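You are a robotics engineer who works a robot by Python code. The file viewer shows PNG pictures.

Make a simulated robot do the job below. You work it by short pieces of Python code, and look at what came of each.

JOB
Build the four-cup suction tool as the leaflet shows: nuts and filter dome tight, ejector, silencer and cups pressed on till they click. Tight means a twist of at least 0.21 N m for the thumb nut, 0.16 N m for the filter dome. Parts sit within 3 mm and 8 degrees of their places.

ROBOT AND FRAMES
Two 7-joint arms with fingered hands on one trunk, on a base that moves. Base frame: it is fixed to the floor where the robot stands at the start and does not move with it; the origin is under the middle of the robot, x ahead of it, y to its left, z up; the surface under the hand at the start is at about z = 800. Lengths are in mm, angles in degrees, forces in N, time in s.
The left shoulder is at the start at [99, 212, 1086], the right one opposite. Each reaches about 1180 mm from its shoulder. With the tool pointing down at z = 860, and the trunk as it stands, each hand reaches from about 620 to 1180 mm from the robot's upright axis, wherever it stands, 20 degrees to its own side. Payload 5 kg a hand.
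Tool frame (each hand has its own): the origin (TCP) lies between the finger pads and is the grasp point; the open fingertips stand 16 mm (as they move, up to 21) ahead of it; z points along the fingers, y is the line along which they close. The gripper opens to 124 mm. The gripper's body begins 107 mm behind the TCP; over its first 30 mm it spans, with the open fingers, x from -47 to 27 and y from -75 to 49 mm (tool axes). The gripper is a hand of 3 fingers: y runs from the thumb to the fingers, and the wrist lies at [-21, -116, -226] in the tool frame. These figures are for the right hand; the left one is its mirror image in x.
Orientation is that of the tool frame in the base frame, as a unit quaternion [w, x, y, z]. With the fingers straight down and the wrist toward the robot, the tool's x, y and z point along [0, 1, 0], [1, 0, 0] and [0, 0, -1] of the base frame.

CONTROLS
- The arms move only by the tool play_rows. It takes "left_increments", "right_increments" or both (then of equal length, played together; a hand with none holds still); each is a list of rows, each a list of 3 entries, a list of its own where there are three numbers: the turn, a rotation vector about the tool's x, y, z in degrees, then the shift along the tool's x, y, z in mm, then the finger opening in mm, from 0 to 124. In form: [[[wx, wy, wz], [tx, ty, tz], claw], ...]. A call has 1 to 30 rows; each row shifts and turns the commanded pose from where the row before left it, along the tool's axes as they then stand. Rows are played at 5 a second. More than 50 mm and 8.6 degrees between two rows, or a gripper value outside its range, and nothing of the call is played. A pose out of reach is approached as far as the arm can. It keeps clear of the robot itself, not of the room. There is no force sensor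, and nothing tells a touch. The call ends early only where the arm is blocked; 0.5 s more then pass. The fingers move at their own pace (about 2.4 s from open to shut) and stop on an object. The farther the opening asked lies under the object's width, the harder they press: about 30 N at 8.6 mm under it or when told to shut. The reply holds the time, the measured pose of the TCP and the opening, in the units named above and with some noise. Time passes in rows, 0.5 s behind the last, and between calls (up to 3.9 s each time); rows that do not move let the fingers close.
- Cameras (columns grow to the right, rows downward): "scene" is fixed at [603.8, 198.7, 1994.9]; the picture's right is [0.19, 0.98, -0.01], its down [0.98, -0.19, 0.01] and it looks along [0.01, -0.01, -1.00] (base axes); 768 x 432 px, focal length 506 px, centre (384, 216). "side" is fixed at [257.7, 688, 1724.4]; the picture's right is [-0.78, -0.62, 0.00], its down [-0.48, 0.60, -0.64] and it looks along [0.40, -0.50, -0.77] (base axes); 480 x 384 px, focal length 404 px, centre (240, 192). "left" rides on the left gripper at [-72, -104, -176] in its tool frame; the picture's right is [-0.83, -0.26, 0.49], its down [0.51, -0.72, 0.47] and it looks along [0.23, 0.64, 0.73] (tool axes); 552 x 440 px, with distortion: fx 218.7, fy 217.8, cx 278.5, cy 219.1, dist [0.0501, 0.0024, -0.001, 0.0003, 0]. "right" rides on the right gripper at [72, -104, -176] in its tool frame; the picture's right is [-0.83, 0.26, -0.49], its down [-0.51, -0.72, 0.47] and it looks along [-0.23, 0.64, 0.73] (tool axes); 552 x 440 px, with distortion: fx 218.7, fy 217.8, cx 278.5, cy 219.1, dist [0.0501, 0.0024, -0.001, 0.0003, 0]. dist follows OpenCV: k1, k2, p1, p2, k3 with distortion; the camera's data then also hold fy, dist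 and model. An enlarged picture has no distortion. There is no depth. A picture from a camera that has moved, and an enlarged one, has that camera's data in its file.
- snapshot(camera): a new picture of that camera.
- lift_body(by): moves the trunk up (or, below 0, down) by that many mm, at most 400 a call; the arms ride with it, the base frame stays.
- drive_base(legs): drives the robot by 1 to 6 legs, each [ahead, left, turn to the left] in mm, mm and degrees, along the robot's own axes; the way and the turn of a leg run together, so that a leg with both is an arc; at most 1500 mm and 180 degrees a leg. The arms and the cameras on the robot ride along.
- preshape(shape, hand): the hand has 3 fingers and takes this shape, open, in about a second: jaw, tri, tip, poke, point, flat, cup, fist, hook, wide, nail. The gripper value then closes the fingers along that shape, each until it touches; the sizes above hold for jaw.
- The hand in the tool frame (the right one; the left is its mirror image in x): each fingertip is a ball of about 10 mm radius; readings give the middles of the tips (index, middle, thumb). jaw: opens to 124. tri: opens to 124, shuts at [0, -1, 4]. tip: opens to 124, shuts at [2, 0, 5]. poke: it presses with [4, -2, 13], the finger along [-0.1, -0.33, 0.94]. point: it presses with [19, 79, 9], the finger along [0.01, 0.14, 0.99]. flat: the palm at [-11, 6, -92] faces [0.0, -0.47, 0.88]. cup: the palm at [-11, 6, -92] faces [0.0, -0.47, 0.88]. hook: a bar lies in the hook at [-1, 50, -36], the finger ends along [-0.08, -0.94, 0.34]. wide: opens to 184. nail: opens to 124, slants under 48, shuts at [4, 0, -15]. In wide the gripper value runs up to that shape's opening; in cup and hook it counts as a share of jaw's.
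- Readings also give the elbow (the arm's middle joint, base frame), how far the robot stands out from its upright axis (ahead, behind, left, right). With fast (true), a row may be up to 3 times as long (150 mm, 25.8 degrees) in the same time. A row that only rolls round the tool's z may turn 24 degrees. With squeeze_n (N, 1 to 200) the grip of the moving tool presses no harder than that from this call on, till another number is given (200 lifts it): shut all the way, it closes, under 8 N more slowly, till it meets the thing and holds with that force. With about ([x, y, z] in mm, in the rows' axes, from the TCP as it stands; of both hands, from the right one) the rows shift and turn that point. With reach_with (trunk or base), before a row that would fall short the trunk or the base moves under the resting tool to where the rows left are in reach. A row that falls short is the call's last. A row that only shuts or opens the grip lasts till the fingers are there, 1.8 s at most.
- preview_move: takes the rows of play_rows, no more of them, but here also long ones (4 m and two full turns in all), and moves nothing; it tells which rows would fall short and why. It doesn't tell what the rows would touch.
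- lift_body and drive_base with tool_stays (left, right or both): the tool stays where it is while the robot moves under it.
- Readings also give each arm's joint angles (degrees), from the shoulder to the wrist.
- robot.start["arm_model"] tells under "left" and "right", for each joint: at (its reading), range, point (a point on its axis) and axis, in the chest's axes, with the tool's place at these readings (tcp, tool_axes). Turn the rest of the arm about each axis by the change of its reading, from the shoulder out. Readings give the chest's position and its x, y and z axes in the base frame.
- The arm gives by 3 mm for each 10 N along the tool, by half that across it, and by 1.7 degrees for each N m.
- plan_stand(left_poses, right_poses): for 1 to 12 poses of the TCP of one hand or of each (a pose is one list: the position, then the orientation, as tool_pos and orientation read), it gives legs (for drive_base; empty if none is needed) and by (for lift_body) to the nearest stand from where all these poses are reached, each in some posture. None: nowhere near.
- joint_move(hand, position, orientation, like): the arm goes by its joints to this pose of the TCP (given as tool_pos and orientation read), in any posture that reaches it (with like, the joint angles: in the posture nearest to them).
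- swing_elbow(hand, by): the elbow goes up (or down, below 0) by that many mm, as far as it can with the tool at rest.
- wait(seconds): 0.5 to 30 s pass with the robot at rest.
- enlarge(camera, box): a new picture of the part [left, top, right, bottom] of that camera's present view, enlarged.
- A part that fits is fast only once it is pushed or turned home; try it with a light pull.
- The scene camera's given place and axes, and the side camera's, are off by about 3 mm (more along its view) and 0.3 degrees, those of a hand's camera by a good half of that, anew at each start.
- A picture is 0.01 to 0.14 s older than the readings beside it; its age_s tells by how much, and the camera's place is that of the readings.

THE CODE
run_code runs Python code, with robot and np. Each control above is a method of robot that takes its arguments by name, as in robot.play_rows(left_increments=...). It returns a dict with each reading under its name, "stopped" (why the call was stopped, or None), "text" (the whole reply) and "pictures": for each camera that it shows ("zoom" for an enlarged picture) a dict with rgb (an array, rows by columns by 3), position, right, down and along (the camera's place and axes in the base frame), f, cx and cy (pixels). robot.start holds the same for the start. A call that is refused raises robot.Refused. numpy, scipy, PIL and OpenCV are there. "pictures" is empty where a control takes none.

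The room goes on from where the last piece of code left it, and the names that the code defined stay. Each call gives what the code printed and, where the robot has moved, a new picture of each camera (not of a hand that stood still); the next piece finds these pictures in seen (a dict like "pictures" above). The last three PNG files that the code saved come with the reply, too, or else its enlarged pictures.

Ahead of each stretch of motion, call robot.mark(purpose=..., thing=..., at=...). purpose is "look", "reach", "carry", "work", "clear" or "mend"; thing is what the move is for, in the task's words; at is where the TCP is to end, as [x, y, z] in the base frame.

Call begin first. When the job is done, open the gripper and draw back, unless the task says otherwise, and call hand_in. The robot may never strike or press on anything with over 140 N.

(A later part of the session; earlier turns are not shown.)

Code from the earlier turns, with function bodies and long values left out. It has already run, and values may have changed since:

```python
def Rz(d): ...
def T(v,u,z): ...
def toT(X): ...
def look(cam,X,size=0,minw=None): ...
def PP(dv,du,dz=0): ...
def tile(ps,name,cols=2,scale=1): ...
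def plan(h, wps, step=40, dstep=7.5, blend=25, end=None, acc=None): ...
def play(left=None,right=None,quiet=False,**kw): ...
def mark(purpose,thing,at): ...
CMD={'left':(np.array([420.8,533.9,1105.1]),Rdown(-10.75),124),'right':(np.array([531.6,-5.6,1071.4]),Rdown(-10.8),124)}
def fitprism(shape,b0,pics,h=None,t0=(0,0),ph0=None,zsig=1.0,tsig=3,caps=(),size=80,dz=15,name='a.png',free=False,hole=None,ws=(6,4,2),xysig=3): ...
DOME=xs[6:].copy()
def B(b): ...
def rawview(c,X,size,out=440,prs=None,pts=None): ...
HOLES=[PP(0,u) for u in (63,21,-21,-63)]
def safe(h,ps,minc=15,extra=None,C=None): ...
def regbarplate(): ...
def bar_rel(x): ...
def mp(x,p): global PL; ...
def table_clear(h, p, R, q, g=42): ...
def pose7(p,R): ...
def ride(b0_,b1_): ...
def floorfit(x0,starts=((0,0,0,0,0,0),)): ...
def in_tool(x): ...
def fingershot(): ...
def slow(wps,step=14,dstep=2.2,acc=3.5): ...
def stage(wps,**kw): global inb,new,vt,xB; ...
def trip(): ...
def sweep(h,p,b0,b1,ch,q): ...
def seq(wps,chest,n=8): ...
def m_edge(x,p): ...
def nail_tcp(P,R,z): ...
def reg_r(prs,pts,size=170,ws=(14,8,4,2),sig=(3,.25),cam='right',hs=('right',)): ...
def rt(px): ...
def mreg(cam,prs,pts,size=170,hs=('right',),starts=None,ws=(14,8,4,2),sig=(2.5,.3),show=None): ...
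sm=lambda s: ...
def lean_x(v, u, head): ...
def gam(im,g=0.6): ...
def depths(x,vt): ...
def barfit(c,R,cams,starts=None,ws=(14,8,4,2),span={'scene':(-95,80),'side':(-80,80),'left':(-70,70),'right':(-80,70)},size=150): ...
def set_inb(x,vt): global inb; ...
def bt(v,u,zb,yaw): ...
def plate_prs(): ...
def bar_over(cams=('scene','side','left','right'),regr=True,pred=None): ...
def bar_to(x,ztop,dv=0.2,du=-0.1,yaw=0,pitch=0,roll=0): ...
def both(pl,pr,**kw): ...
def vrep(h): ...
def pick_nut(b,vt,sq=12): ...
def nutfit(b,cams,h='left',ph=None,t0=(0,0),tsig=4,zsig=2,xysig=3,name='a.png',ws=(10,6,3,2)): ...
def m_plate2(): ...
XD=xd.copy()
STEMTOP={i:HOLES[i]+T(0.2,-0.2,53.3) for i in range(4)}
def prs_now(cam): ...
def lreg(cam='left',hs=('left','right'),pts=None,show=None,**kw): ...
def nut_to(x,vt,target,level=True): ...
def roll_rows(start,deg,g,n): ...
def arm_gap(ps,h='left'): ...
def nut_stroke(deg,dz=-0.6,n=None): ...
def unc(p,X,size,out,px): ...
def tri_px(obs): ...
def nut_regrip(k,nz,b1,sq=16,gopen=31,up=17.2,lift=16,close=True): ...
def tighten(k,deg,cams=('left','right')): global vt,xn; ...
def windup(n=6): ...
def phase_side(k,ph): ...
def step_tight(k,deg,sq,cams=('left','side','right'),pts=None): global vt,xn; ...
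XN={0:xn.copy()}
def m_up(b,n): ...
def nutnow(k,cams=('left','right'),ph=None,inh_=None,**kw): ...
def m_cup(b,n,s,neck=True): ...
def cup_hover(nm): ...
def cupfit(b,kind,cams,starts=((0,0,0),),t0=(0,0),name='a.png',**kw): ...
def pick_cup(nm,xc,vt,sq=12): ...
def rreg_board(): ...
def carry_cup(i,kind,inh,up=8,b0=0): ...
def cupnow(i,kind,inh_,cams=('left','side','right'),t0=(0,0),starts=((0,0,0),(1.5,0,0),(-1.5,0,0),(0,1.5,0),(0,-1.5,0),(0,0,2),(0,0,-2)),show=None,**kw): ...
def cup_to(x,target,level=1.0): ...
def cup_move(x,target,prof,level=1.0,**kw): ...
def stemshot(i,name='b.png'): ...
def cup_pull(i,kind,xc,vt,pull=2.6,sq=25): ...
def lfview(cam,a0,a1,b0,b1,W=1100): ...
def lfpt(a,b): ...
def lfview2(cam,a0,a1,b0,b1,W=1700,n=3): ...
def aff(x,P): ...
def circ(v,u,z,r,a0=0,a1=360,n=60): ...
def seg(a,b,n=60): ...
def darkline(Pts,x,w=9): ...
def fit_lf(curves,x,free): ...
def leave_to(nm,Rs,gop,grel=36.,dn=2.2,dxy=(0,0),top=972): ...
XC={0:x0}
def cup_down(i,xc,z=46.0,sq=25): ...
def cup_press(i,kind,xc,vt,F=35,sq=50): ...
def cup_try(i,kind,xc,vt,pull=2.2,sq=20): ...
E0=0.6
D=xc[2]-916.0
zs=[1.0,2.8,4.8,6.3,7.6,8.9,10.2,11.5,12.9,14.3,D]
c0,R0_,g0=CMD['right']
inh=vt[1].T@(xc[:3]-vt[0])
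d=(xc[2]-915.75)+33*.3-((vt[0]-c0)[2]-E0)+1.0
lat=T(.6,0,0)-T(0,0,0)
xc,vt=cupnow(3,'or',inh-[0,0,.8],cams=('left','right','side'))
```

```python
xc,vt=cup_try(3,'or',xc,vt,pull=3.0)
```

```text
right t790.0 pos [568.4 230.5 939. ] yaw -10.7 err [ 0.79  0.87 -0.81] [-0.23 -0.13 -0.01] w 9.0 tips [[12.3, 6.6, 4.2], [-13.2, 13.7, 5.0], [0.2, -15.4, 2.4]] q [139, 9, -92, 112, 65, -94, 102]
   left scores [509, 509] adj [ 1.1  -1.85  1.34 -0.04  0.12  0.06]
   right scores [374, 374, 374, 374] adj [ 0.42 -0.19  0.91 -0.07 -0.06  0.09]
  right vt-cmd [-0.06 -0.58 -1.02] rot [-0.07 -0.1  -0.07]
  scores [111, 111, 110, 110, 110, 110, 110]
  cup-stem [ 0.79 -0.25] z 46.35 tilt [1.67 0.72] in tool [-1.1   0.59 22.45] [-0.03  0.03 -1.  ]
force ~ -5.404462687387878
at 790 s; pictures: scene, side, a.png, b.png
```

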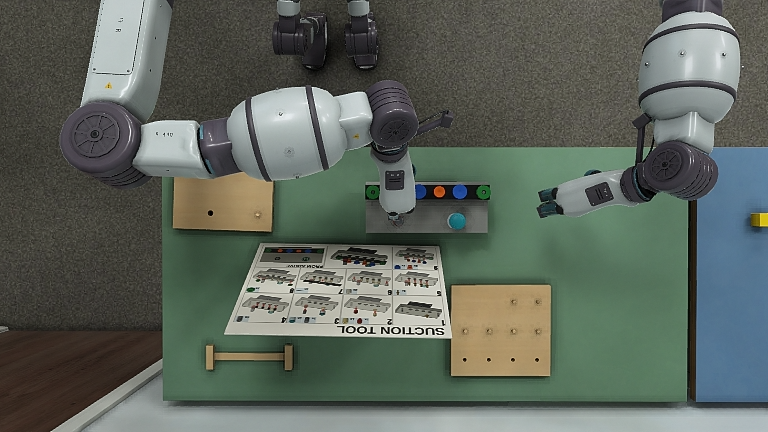

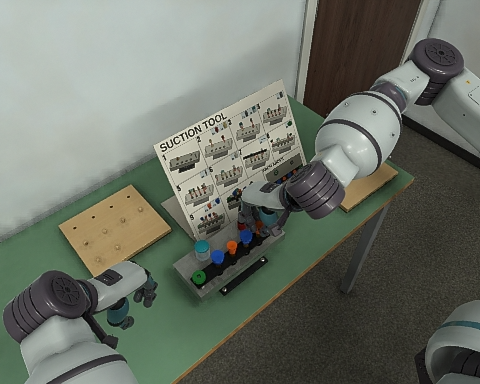

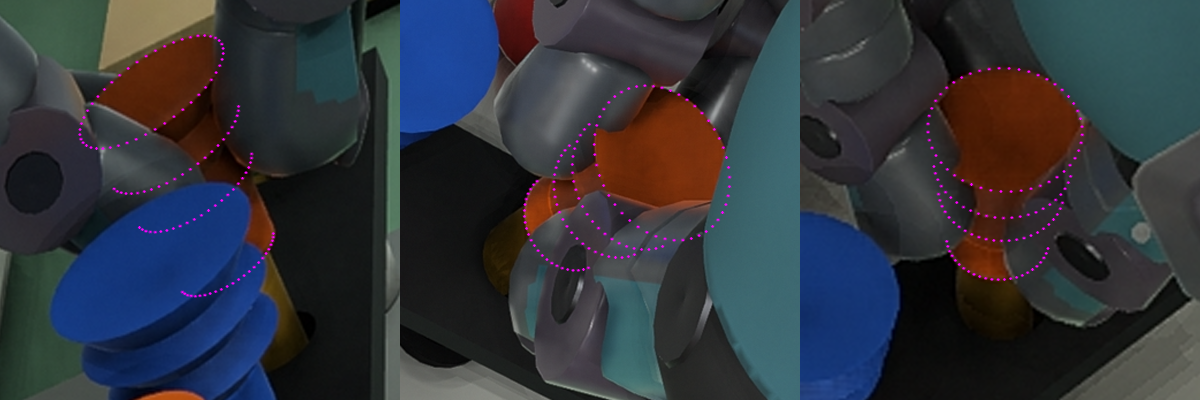

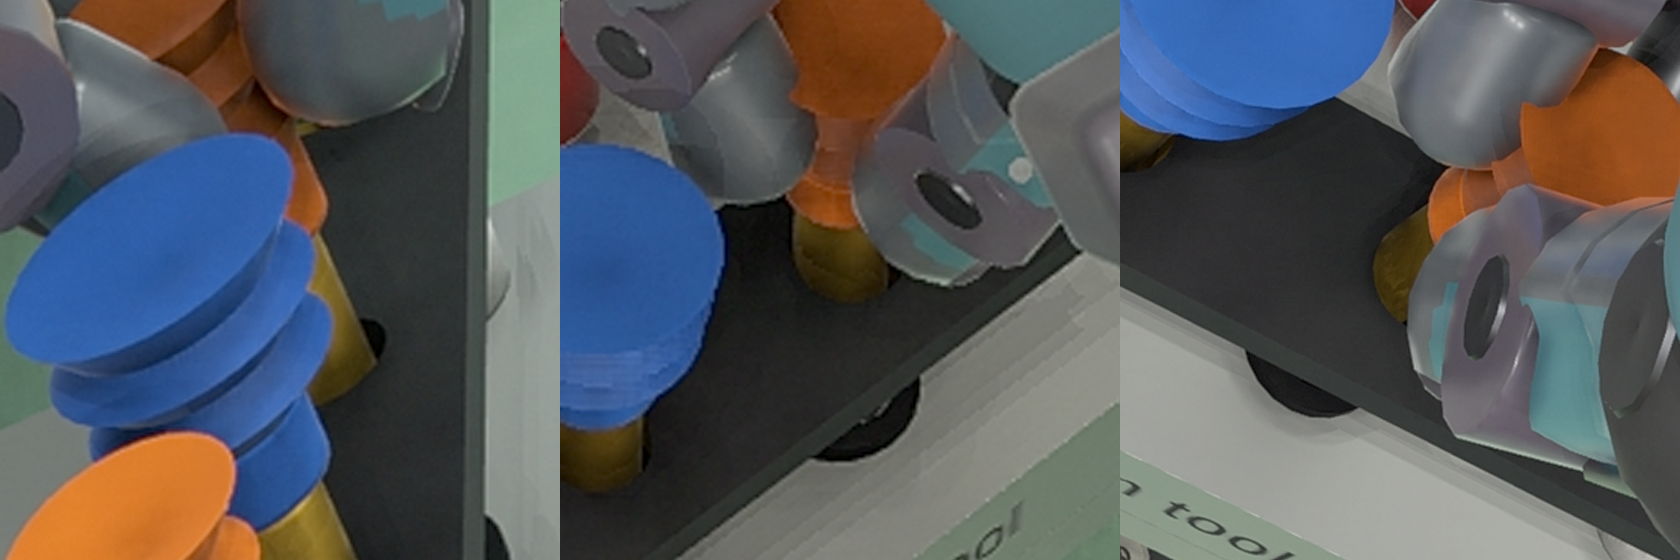

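```python
c0,R0_,g0=CMD['right']; ct=toT(c0)
p1=c0+(T(-.5,0,0)-T(0,0,0))-[0,0,3.0]
pre=[(c0+(p1-c0)*.6,R0_,0.),(p1,R0_,0.),(p1,R0_,32.)]
goal=T(480,170,1010)
CMD['right']=(p1,R0_,32.)
ps=plan('right',[(p1+[0,0,30],None,None,9),(T(ct[0]-5,ct[1]-40,988),B(0),None),(goal,B(0),60.)],step=32,blend=24,end=6)
CMD['right']=(c0,R0_,g0)
print([np.round(toT(p[0])).astype(int).tolist() for p in ps]); safe('right',pre+ps)
mark('clear','orange cup',goal); play(right=pre); play(right=ps)
lreg('left',pts=[PP(25,-90,10),PP(25,70,10)],starts=[np.array([0,-1.3,1.4]),np.zeros(3)])
for i,k in enumerate(['bl','or','bl','or']):
    x=cupfit(np.r_[STEMTOP[i][:2],915.7],k,('left','side','scene'),starts=((0,0,0),(1,0,0),(0,1,0),(0,0,1.5),(0,0,-1.5)),zsig=2,tsig=4)
    print('cup',i,toT(x[:3]-HOLES[i])[:2],'z %.2f'%(x[2]-870),x[3:5]); XC[i]=x
tile([gam(rawview(c,PP(20,0,30),330,800),.75) for c in ('left','side','scene','right')],'b.png',cols=2)
```

```text
[[515, 331, 945], [515, 331, 954], [514, 330, 962], [514, 323, 971], [511, 298, 984], [505, 270, 992], [498, 241, 997], [491, 213, 1002], [484, 185, 1007], [480, 170, 1010]]
  n 13 clear (np.float64(126.9), 2, 4) | every row is in reach right fingertips at the last pose, as now bent (base frame): [[512.0, 89.0, 1006.0], [51
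right t791.7 pos [568.3 228.9 937.4] yaw -10.7 err [ 1.18 -0.82  0.59] [-0.08 -0.31 -0.01] w 34.9 tips [[11.7, 26.0, 5.9], [-12.0, 25.5, 5.2], [0.5, -29.2, 3.6]] q [139, 9, -92, 112, 65, -94, 102]
right t794.2 pos [ 504.5   78.3 1010.1] yaw -10.7 err [1.28 0.38 0.1 ] [ 0.06 -0.25 -0.01] w 58.2 tips [[11.9, 39.3, 5.2], [-12.4, 38.9, 6.0], [0.0, -40.2, 3.2]] q [144, 29, -86, 128, 73, -96, 97]
   left scores [493, 493] adj [ 0.84 -2.04  0.94 -0.05  0.15  0.05]
  scores [261, 261, 261, 261, 261]
cup 0 [-0.37 -0.11] z 45.98 [-0.27  0.11]
  scores [228, 228, 228, 228, 227]
cup 1 [-0.2 -0.4] z 46.05 [-0.22  0.2 ]
  scores [231, 231, 231, 231, 231]
cup 2 [-0.63 -0.53] z 46.11 [-0.1   0.04]
  scores [220, 219, 219, 219, 219]
cup 3 [-0.1  -0.18] z 46.09 [0.  0.1]
at 794 s; pictures: scene, right, side, a.png, b.png
```

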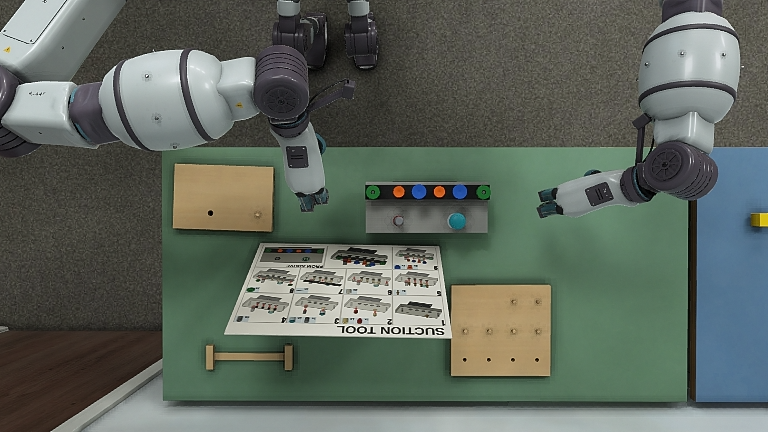

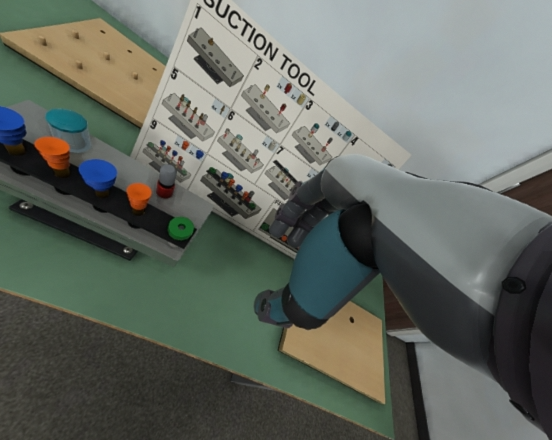

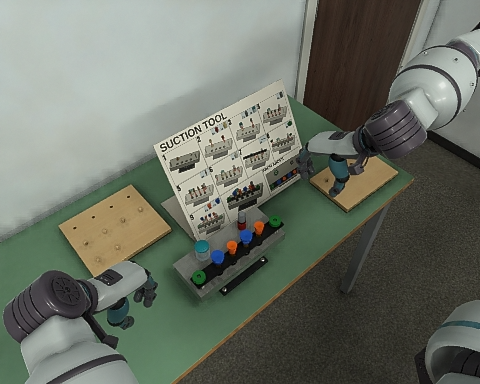

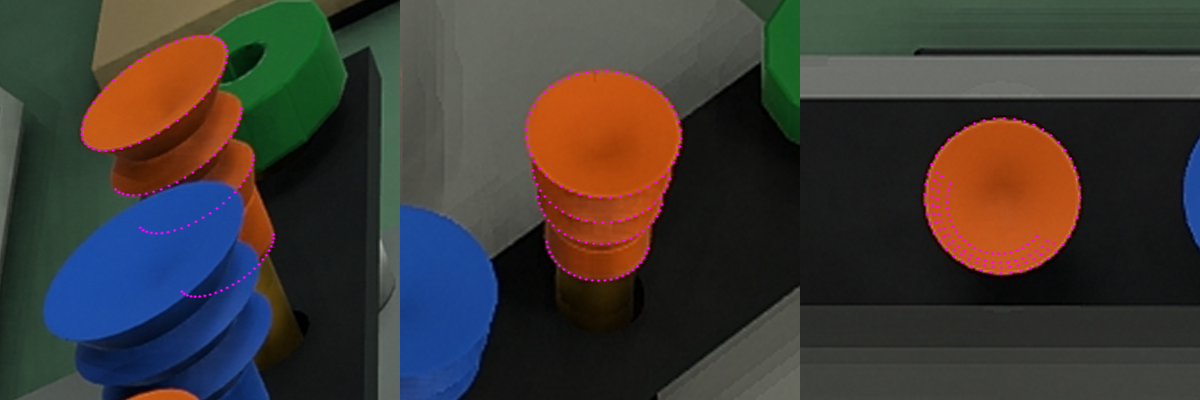

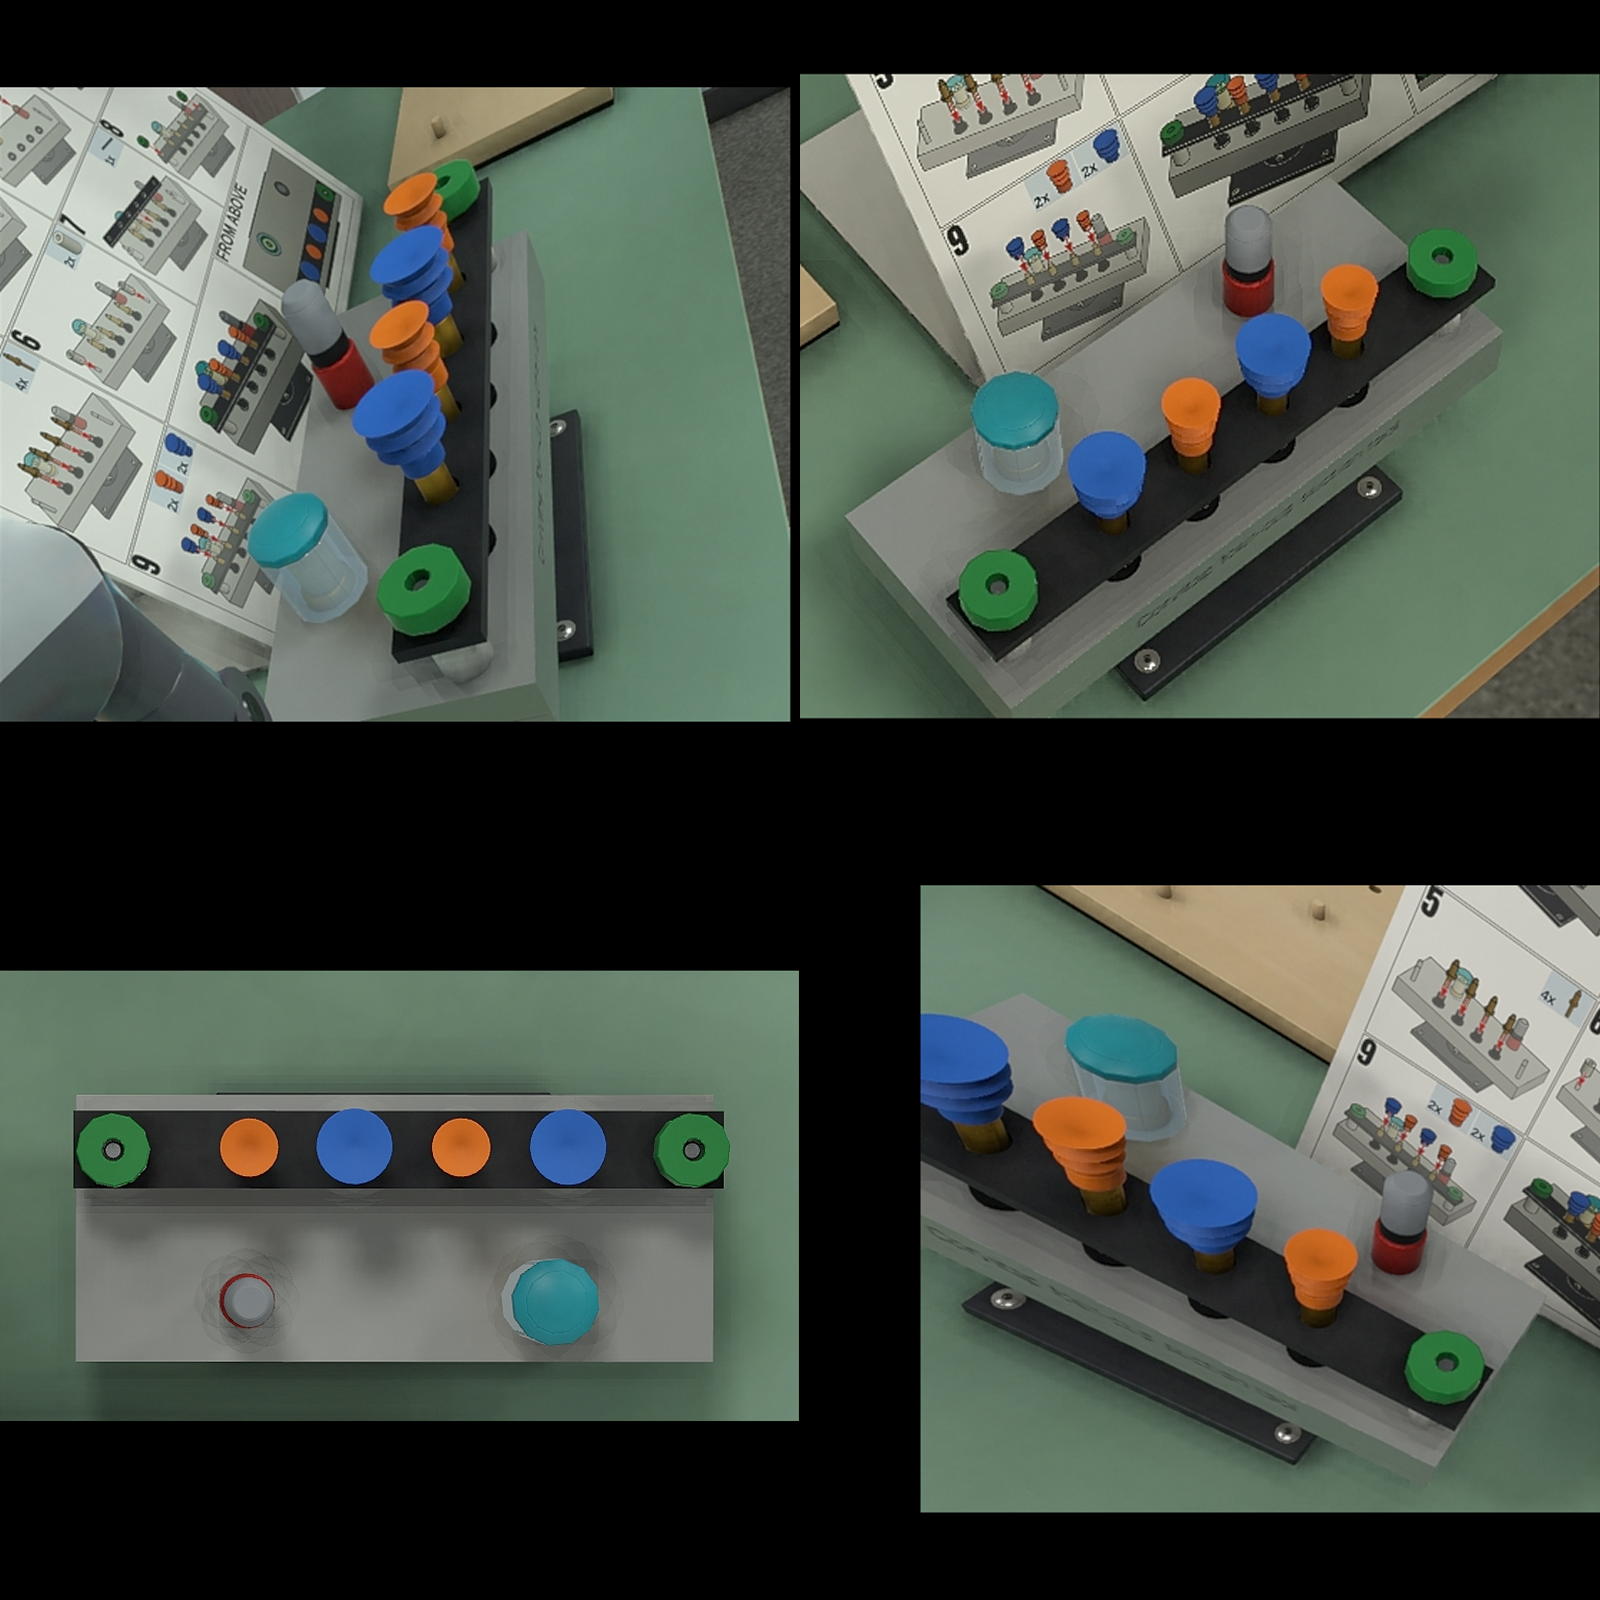

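```python
for j,cams in ((0,('left','side','scene')),(1,('side','scene','left'))):
    x=nutfit(XN[j][:3],cams,ph=XN[j][5],name='abc'[j]+'.png'); print('nut',j,x-XN[j])
pics=[look(c,XD[:3]+[0,0,20],70) for c in ('left','side','scene')]
x=fitprism(DOME,XD[:3],pics,'left',ph0=XD[5],name='c.png'); print('dome',x-XD)
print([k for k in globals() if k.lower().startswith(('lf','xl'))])
s0=robot.start['pictures']['scene']['rgb'].astype(int); s1=robot.snapshot(camera='scene')['pictures']['scene']['rgb'].astype(int)
from PIL import Image
Image.fromarray(np.vstack([s0,s1]).astype(np.uint8)).resize((1152,1296)).save('d.png')
```

```text
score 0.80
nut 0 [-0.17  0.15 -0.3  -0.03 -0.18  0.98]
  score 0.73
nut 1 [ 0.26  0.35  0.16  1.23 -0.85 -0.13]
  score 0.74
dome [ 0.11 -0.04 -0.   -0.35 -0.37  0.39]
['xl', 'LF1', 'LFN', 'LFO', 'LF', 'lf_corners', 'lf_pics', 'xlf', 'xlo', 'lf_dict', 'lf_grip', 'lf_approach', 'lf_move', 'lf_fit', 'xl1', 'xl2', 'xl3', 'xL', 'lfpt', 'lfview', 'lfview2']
at 794 s; pictures: b.png, c.png, d.png
```

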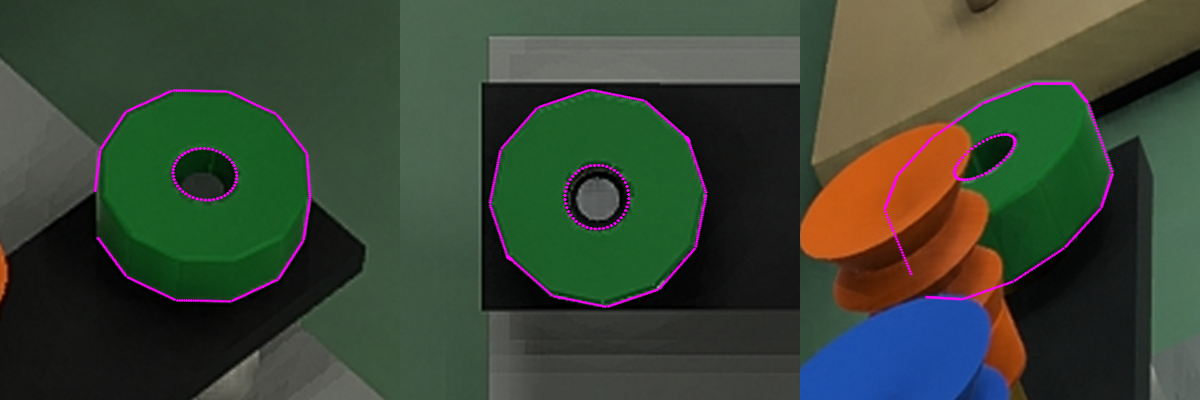

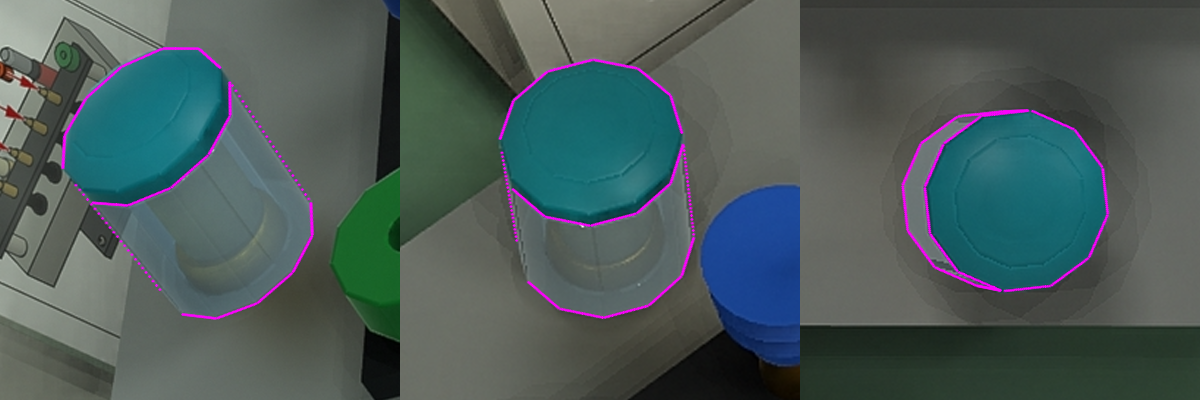

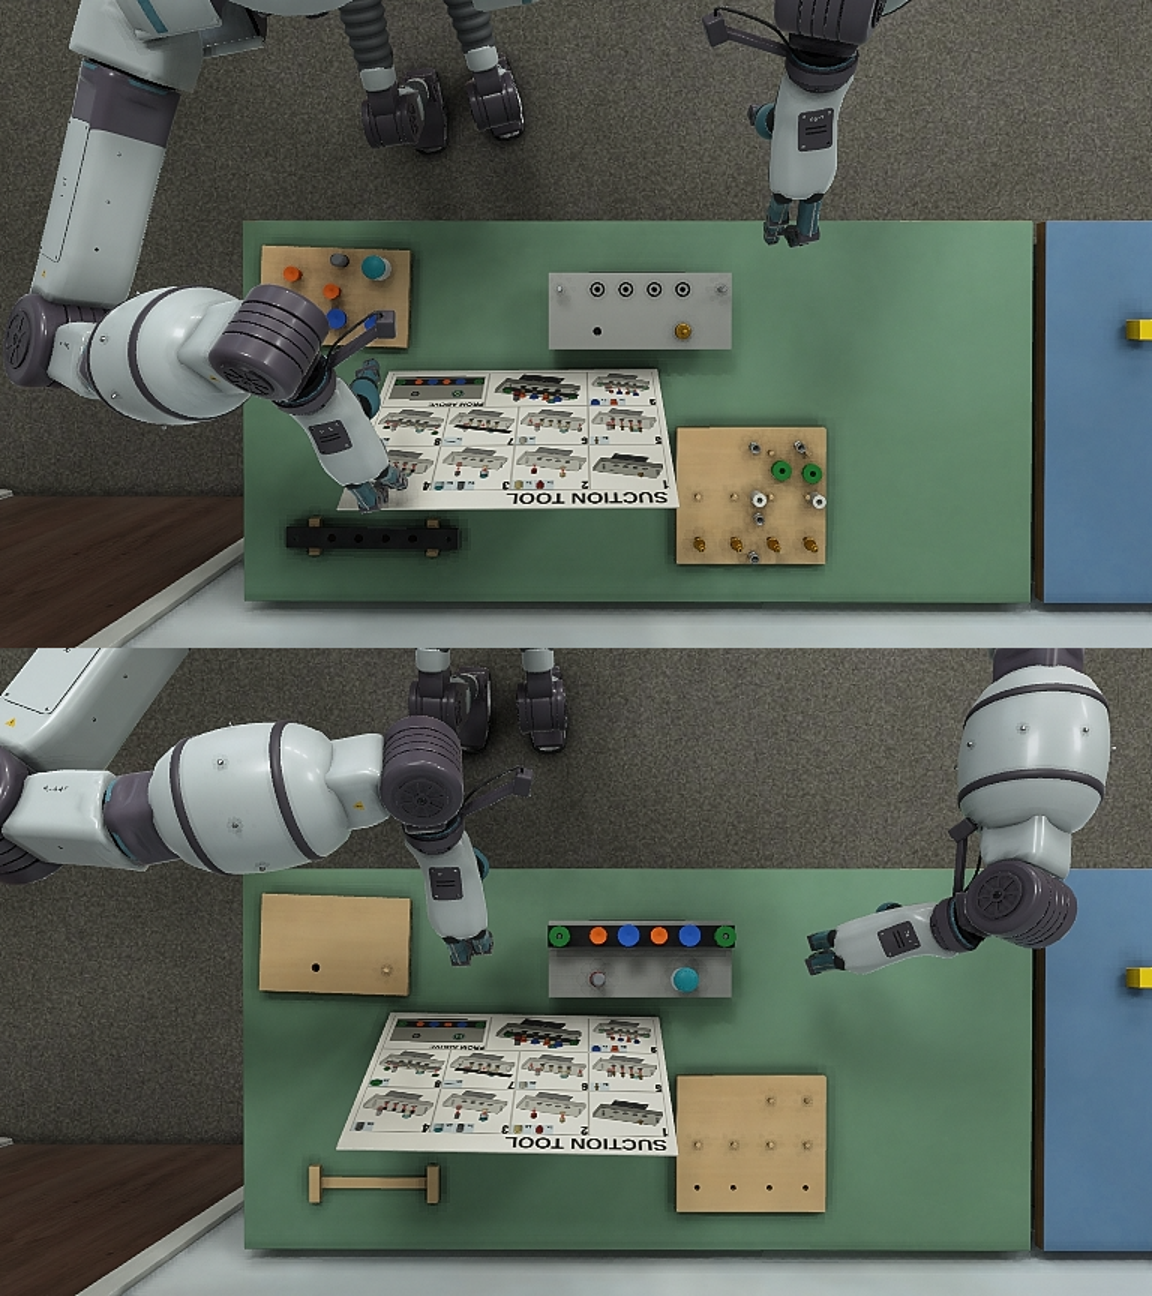

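Request:
hand_in()

```text
Handed in.
```

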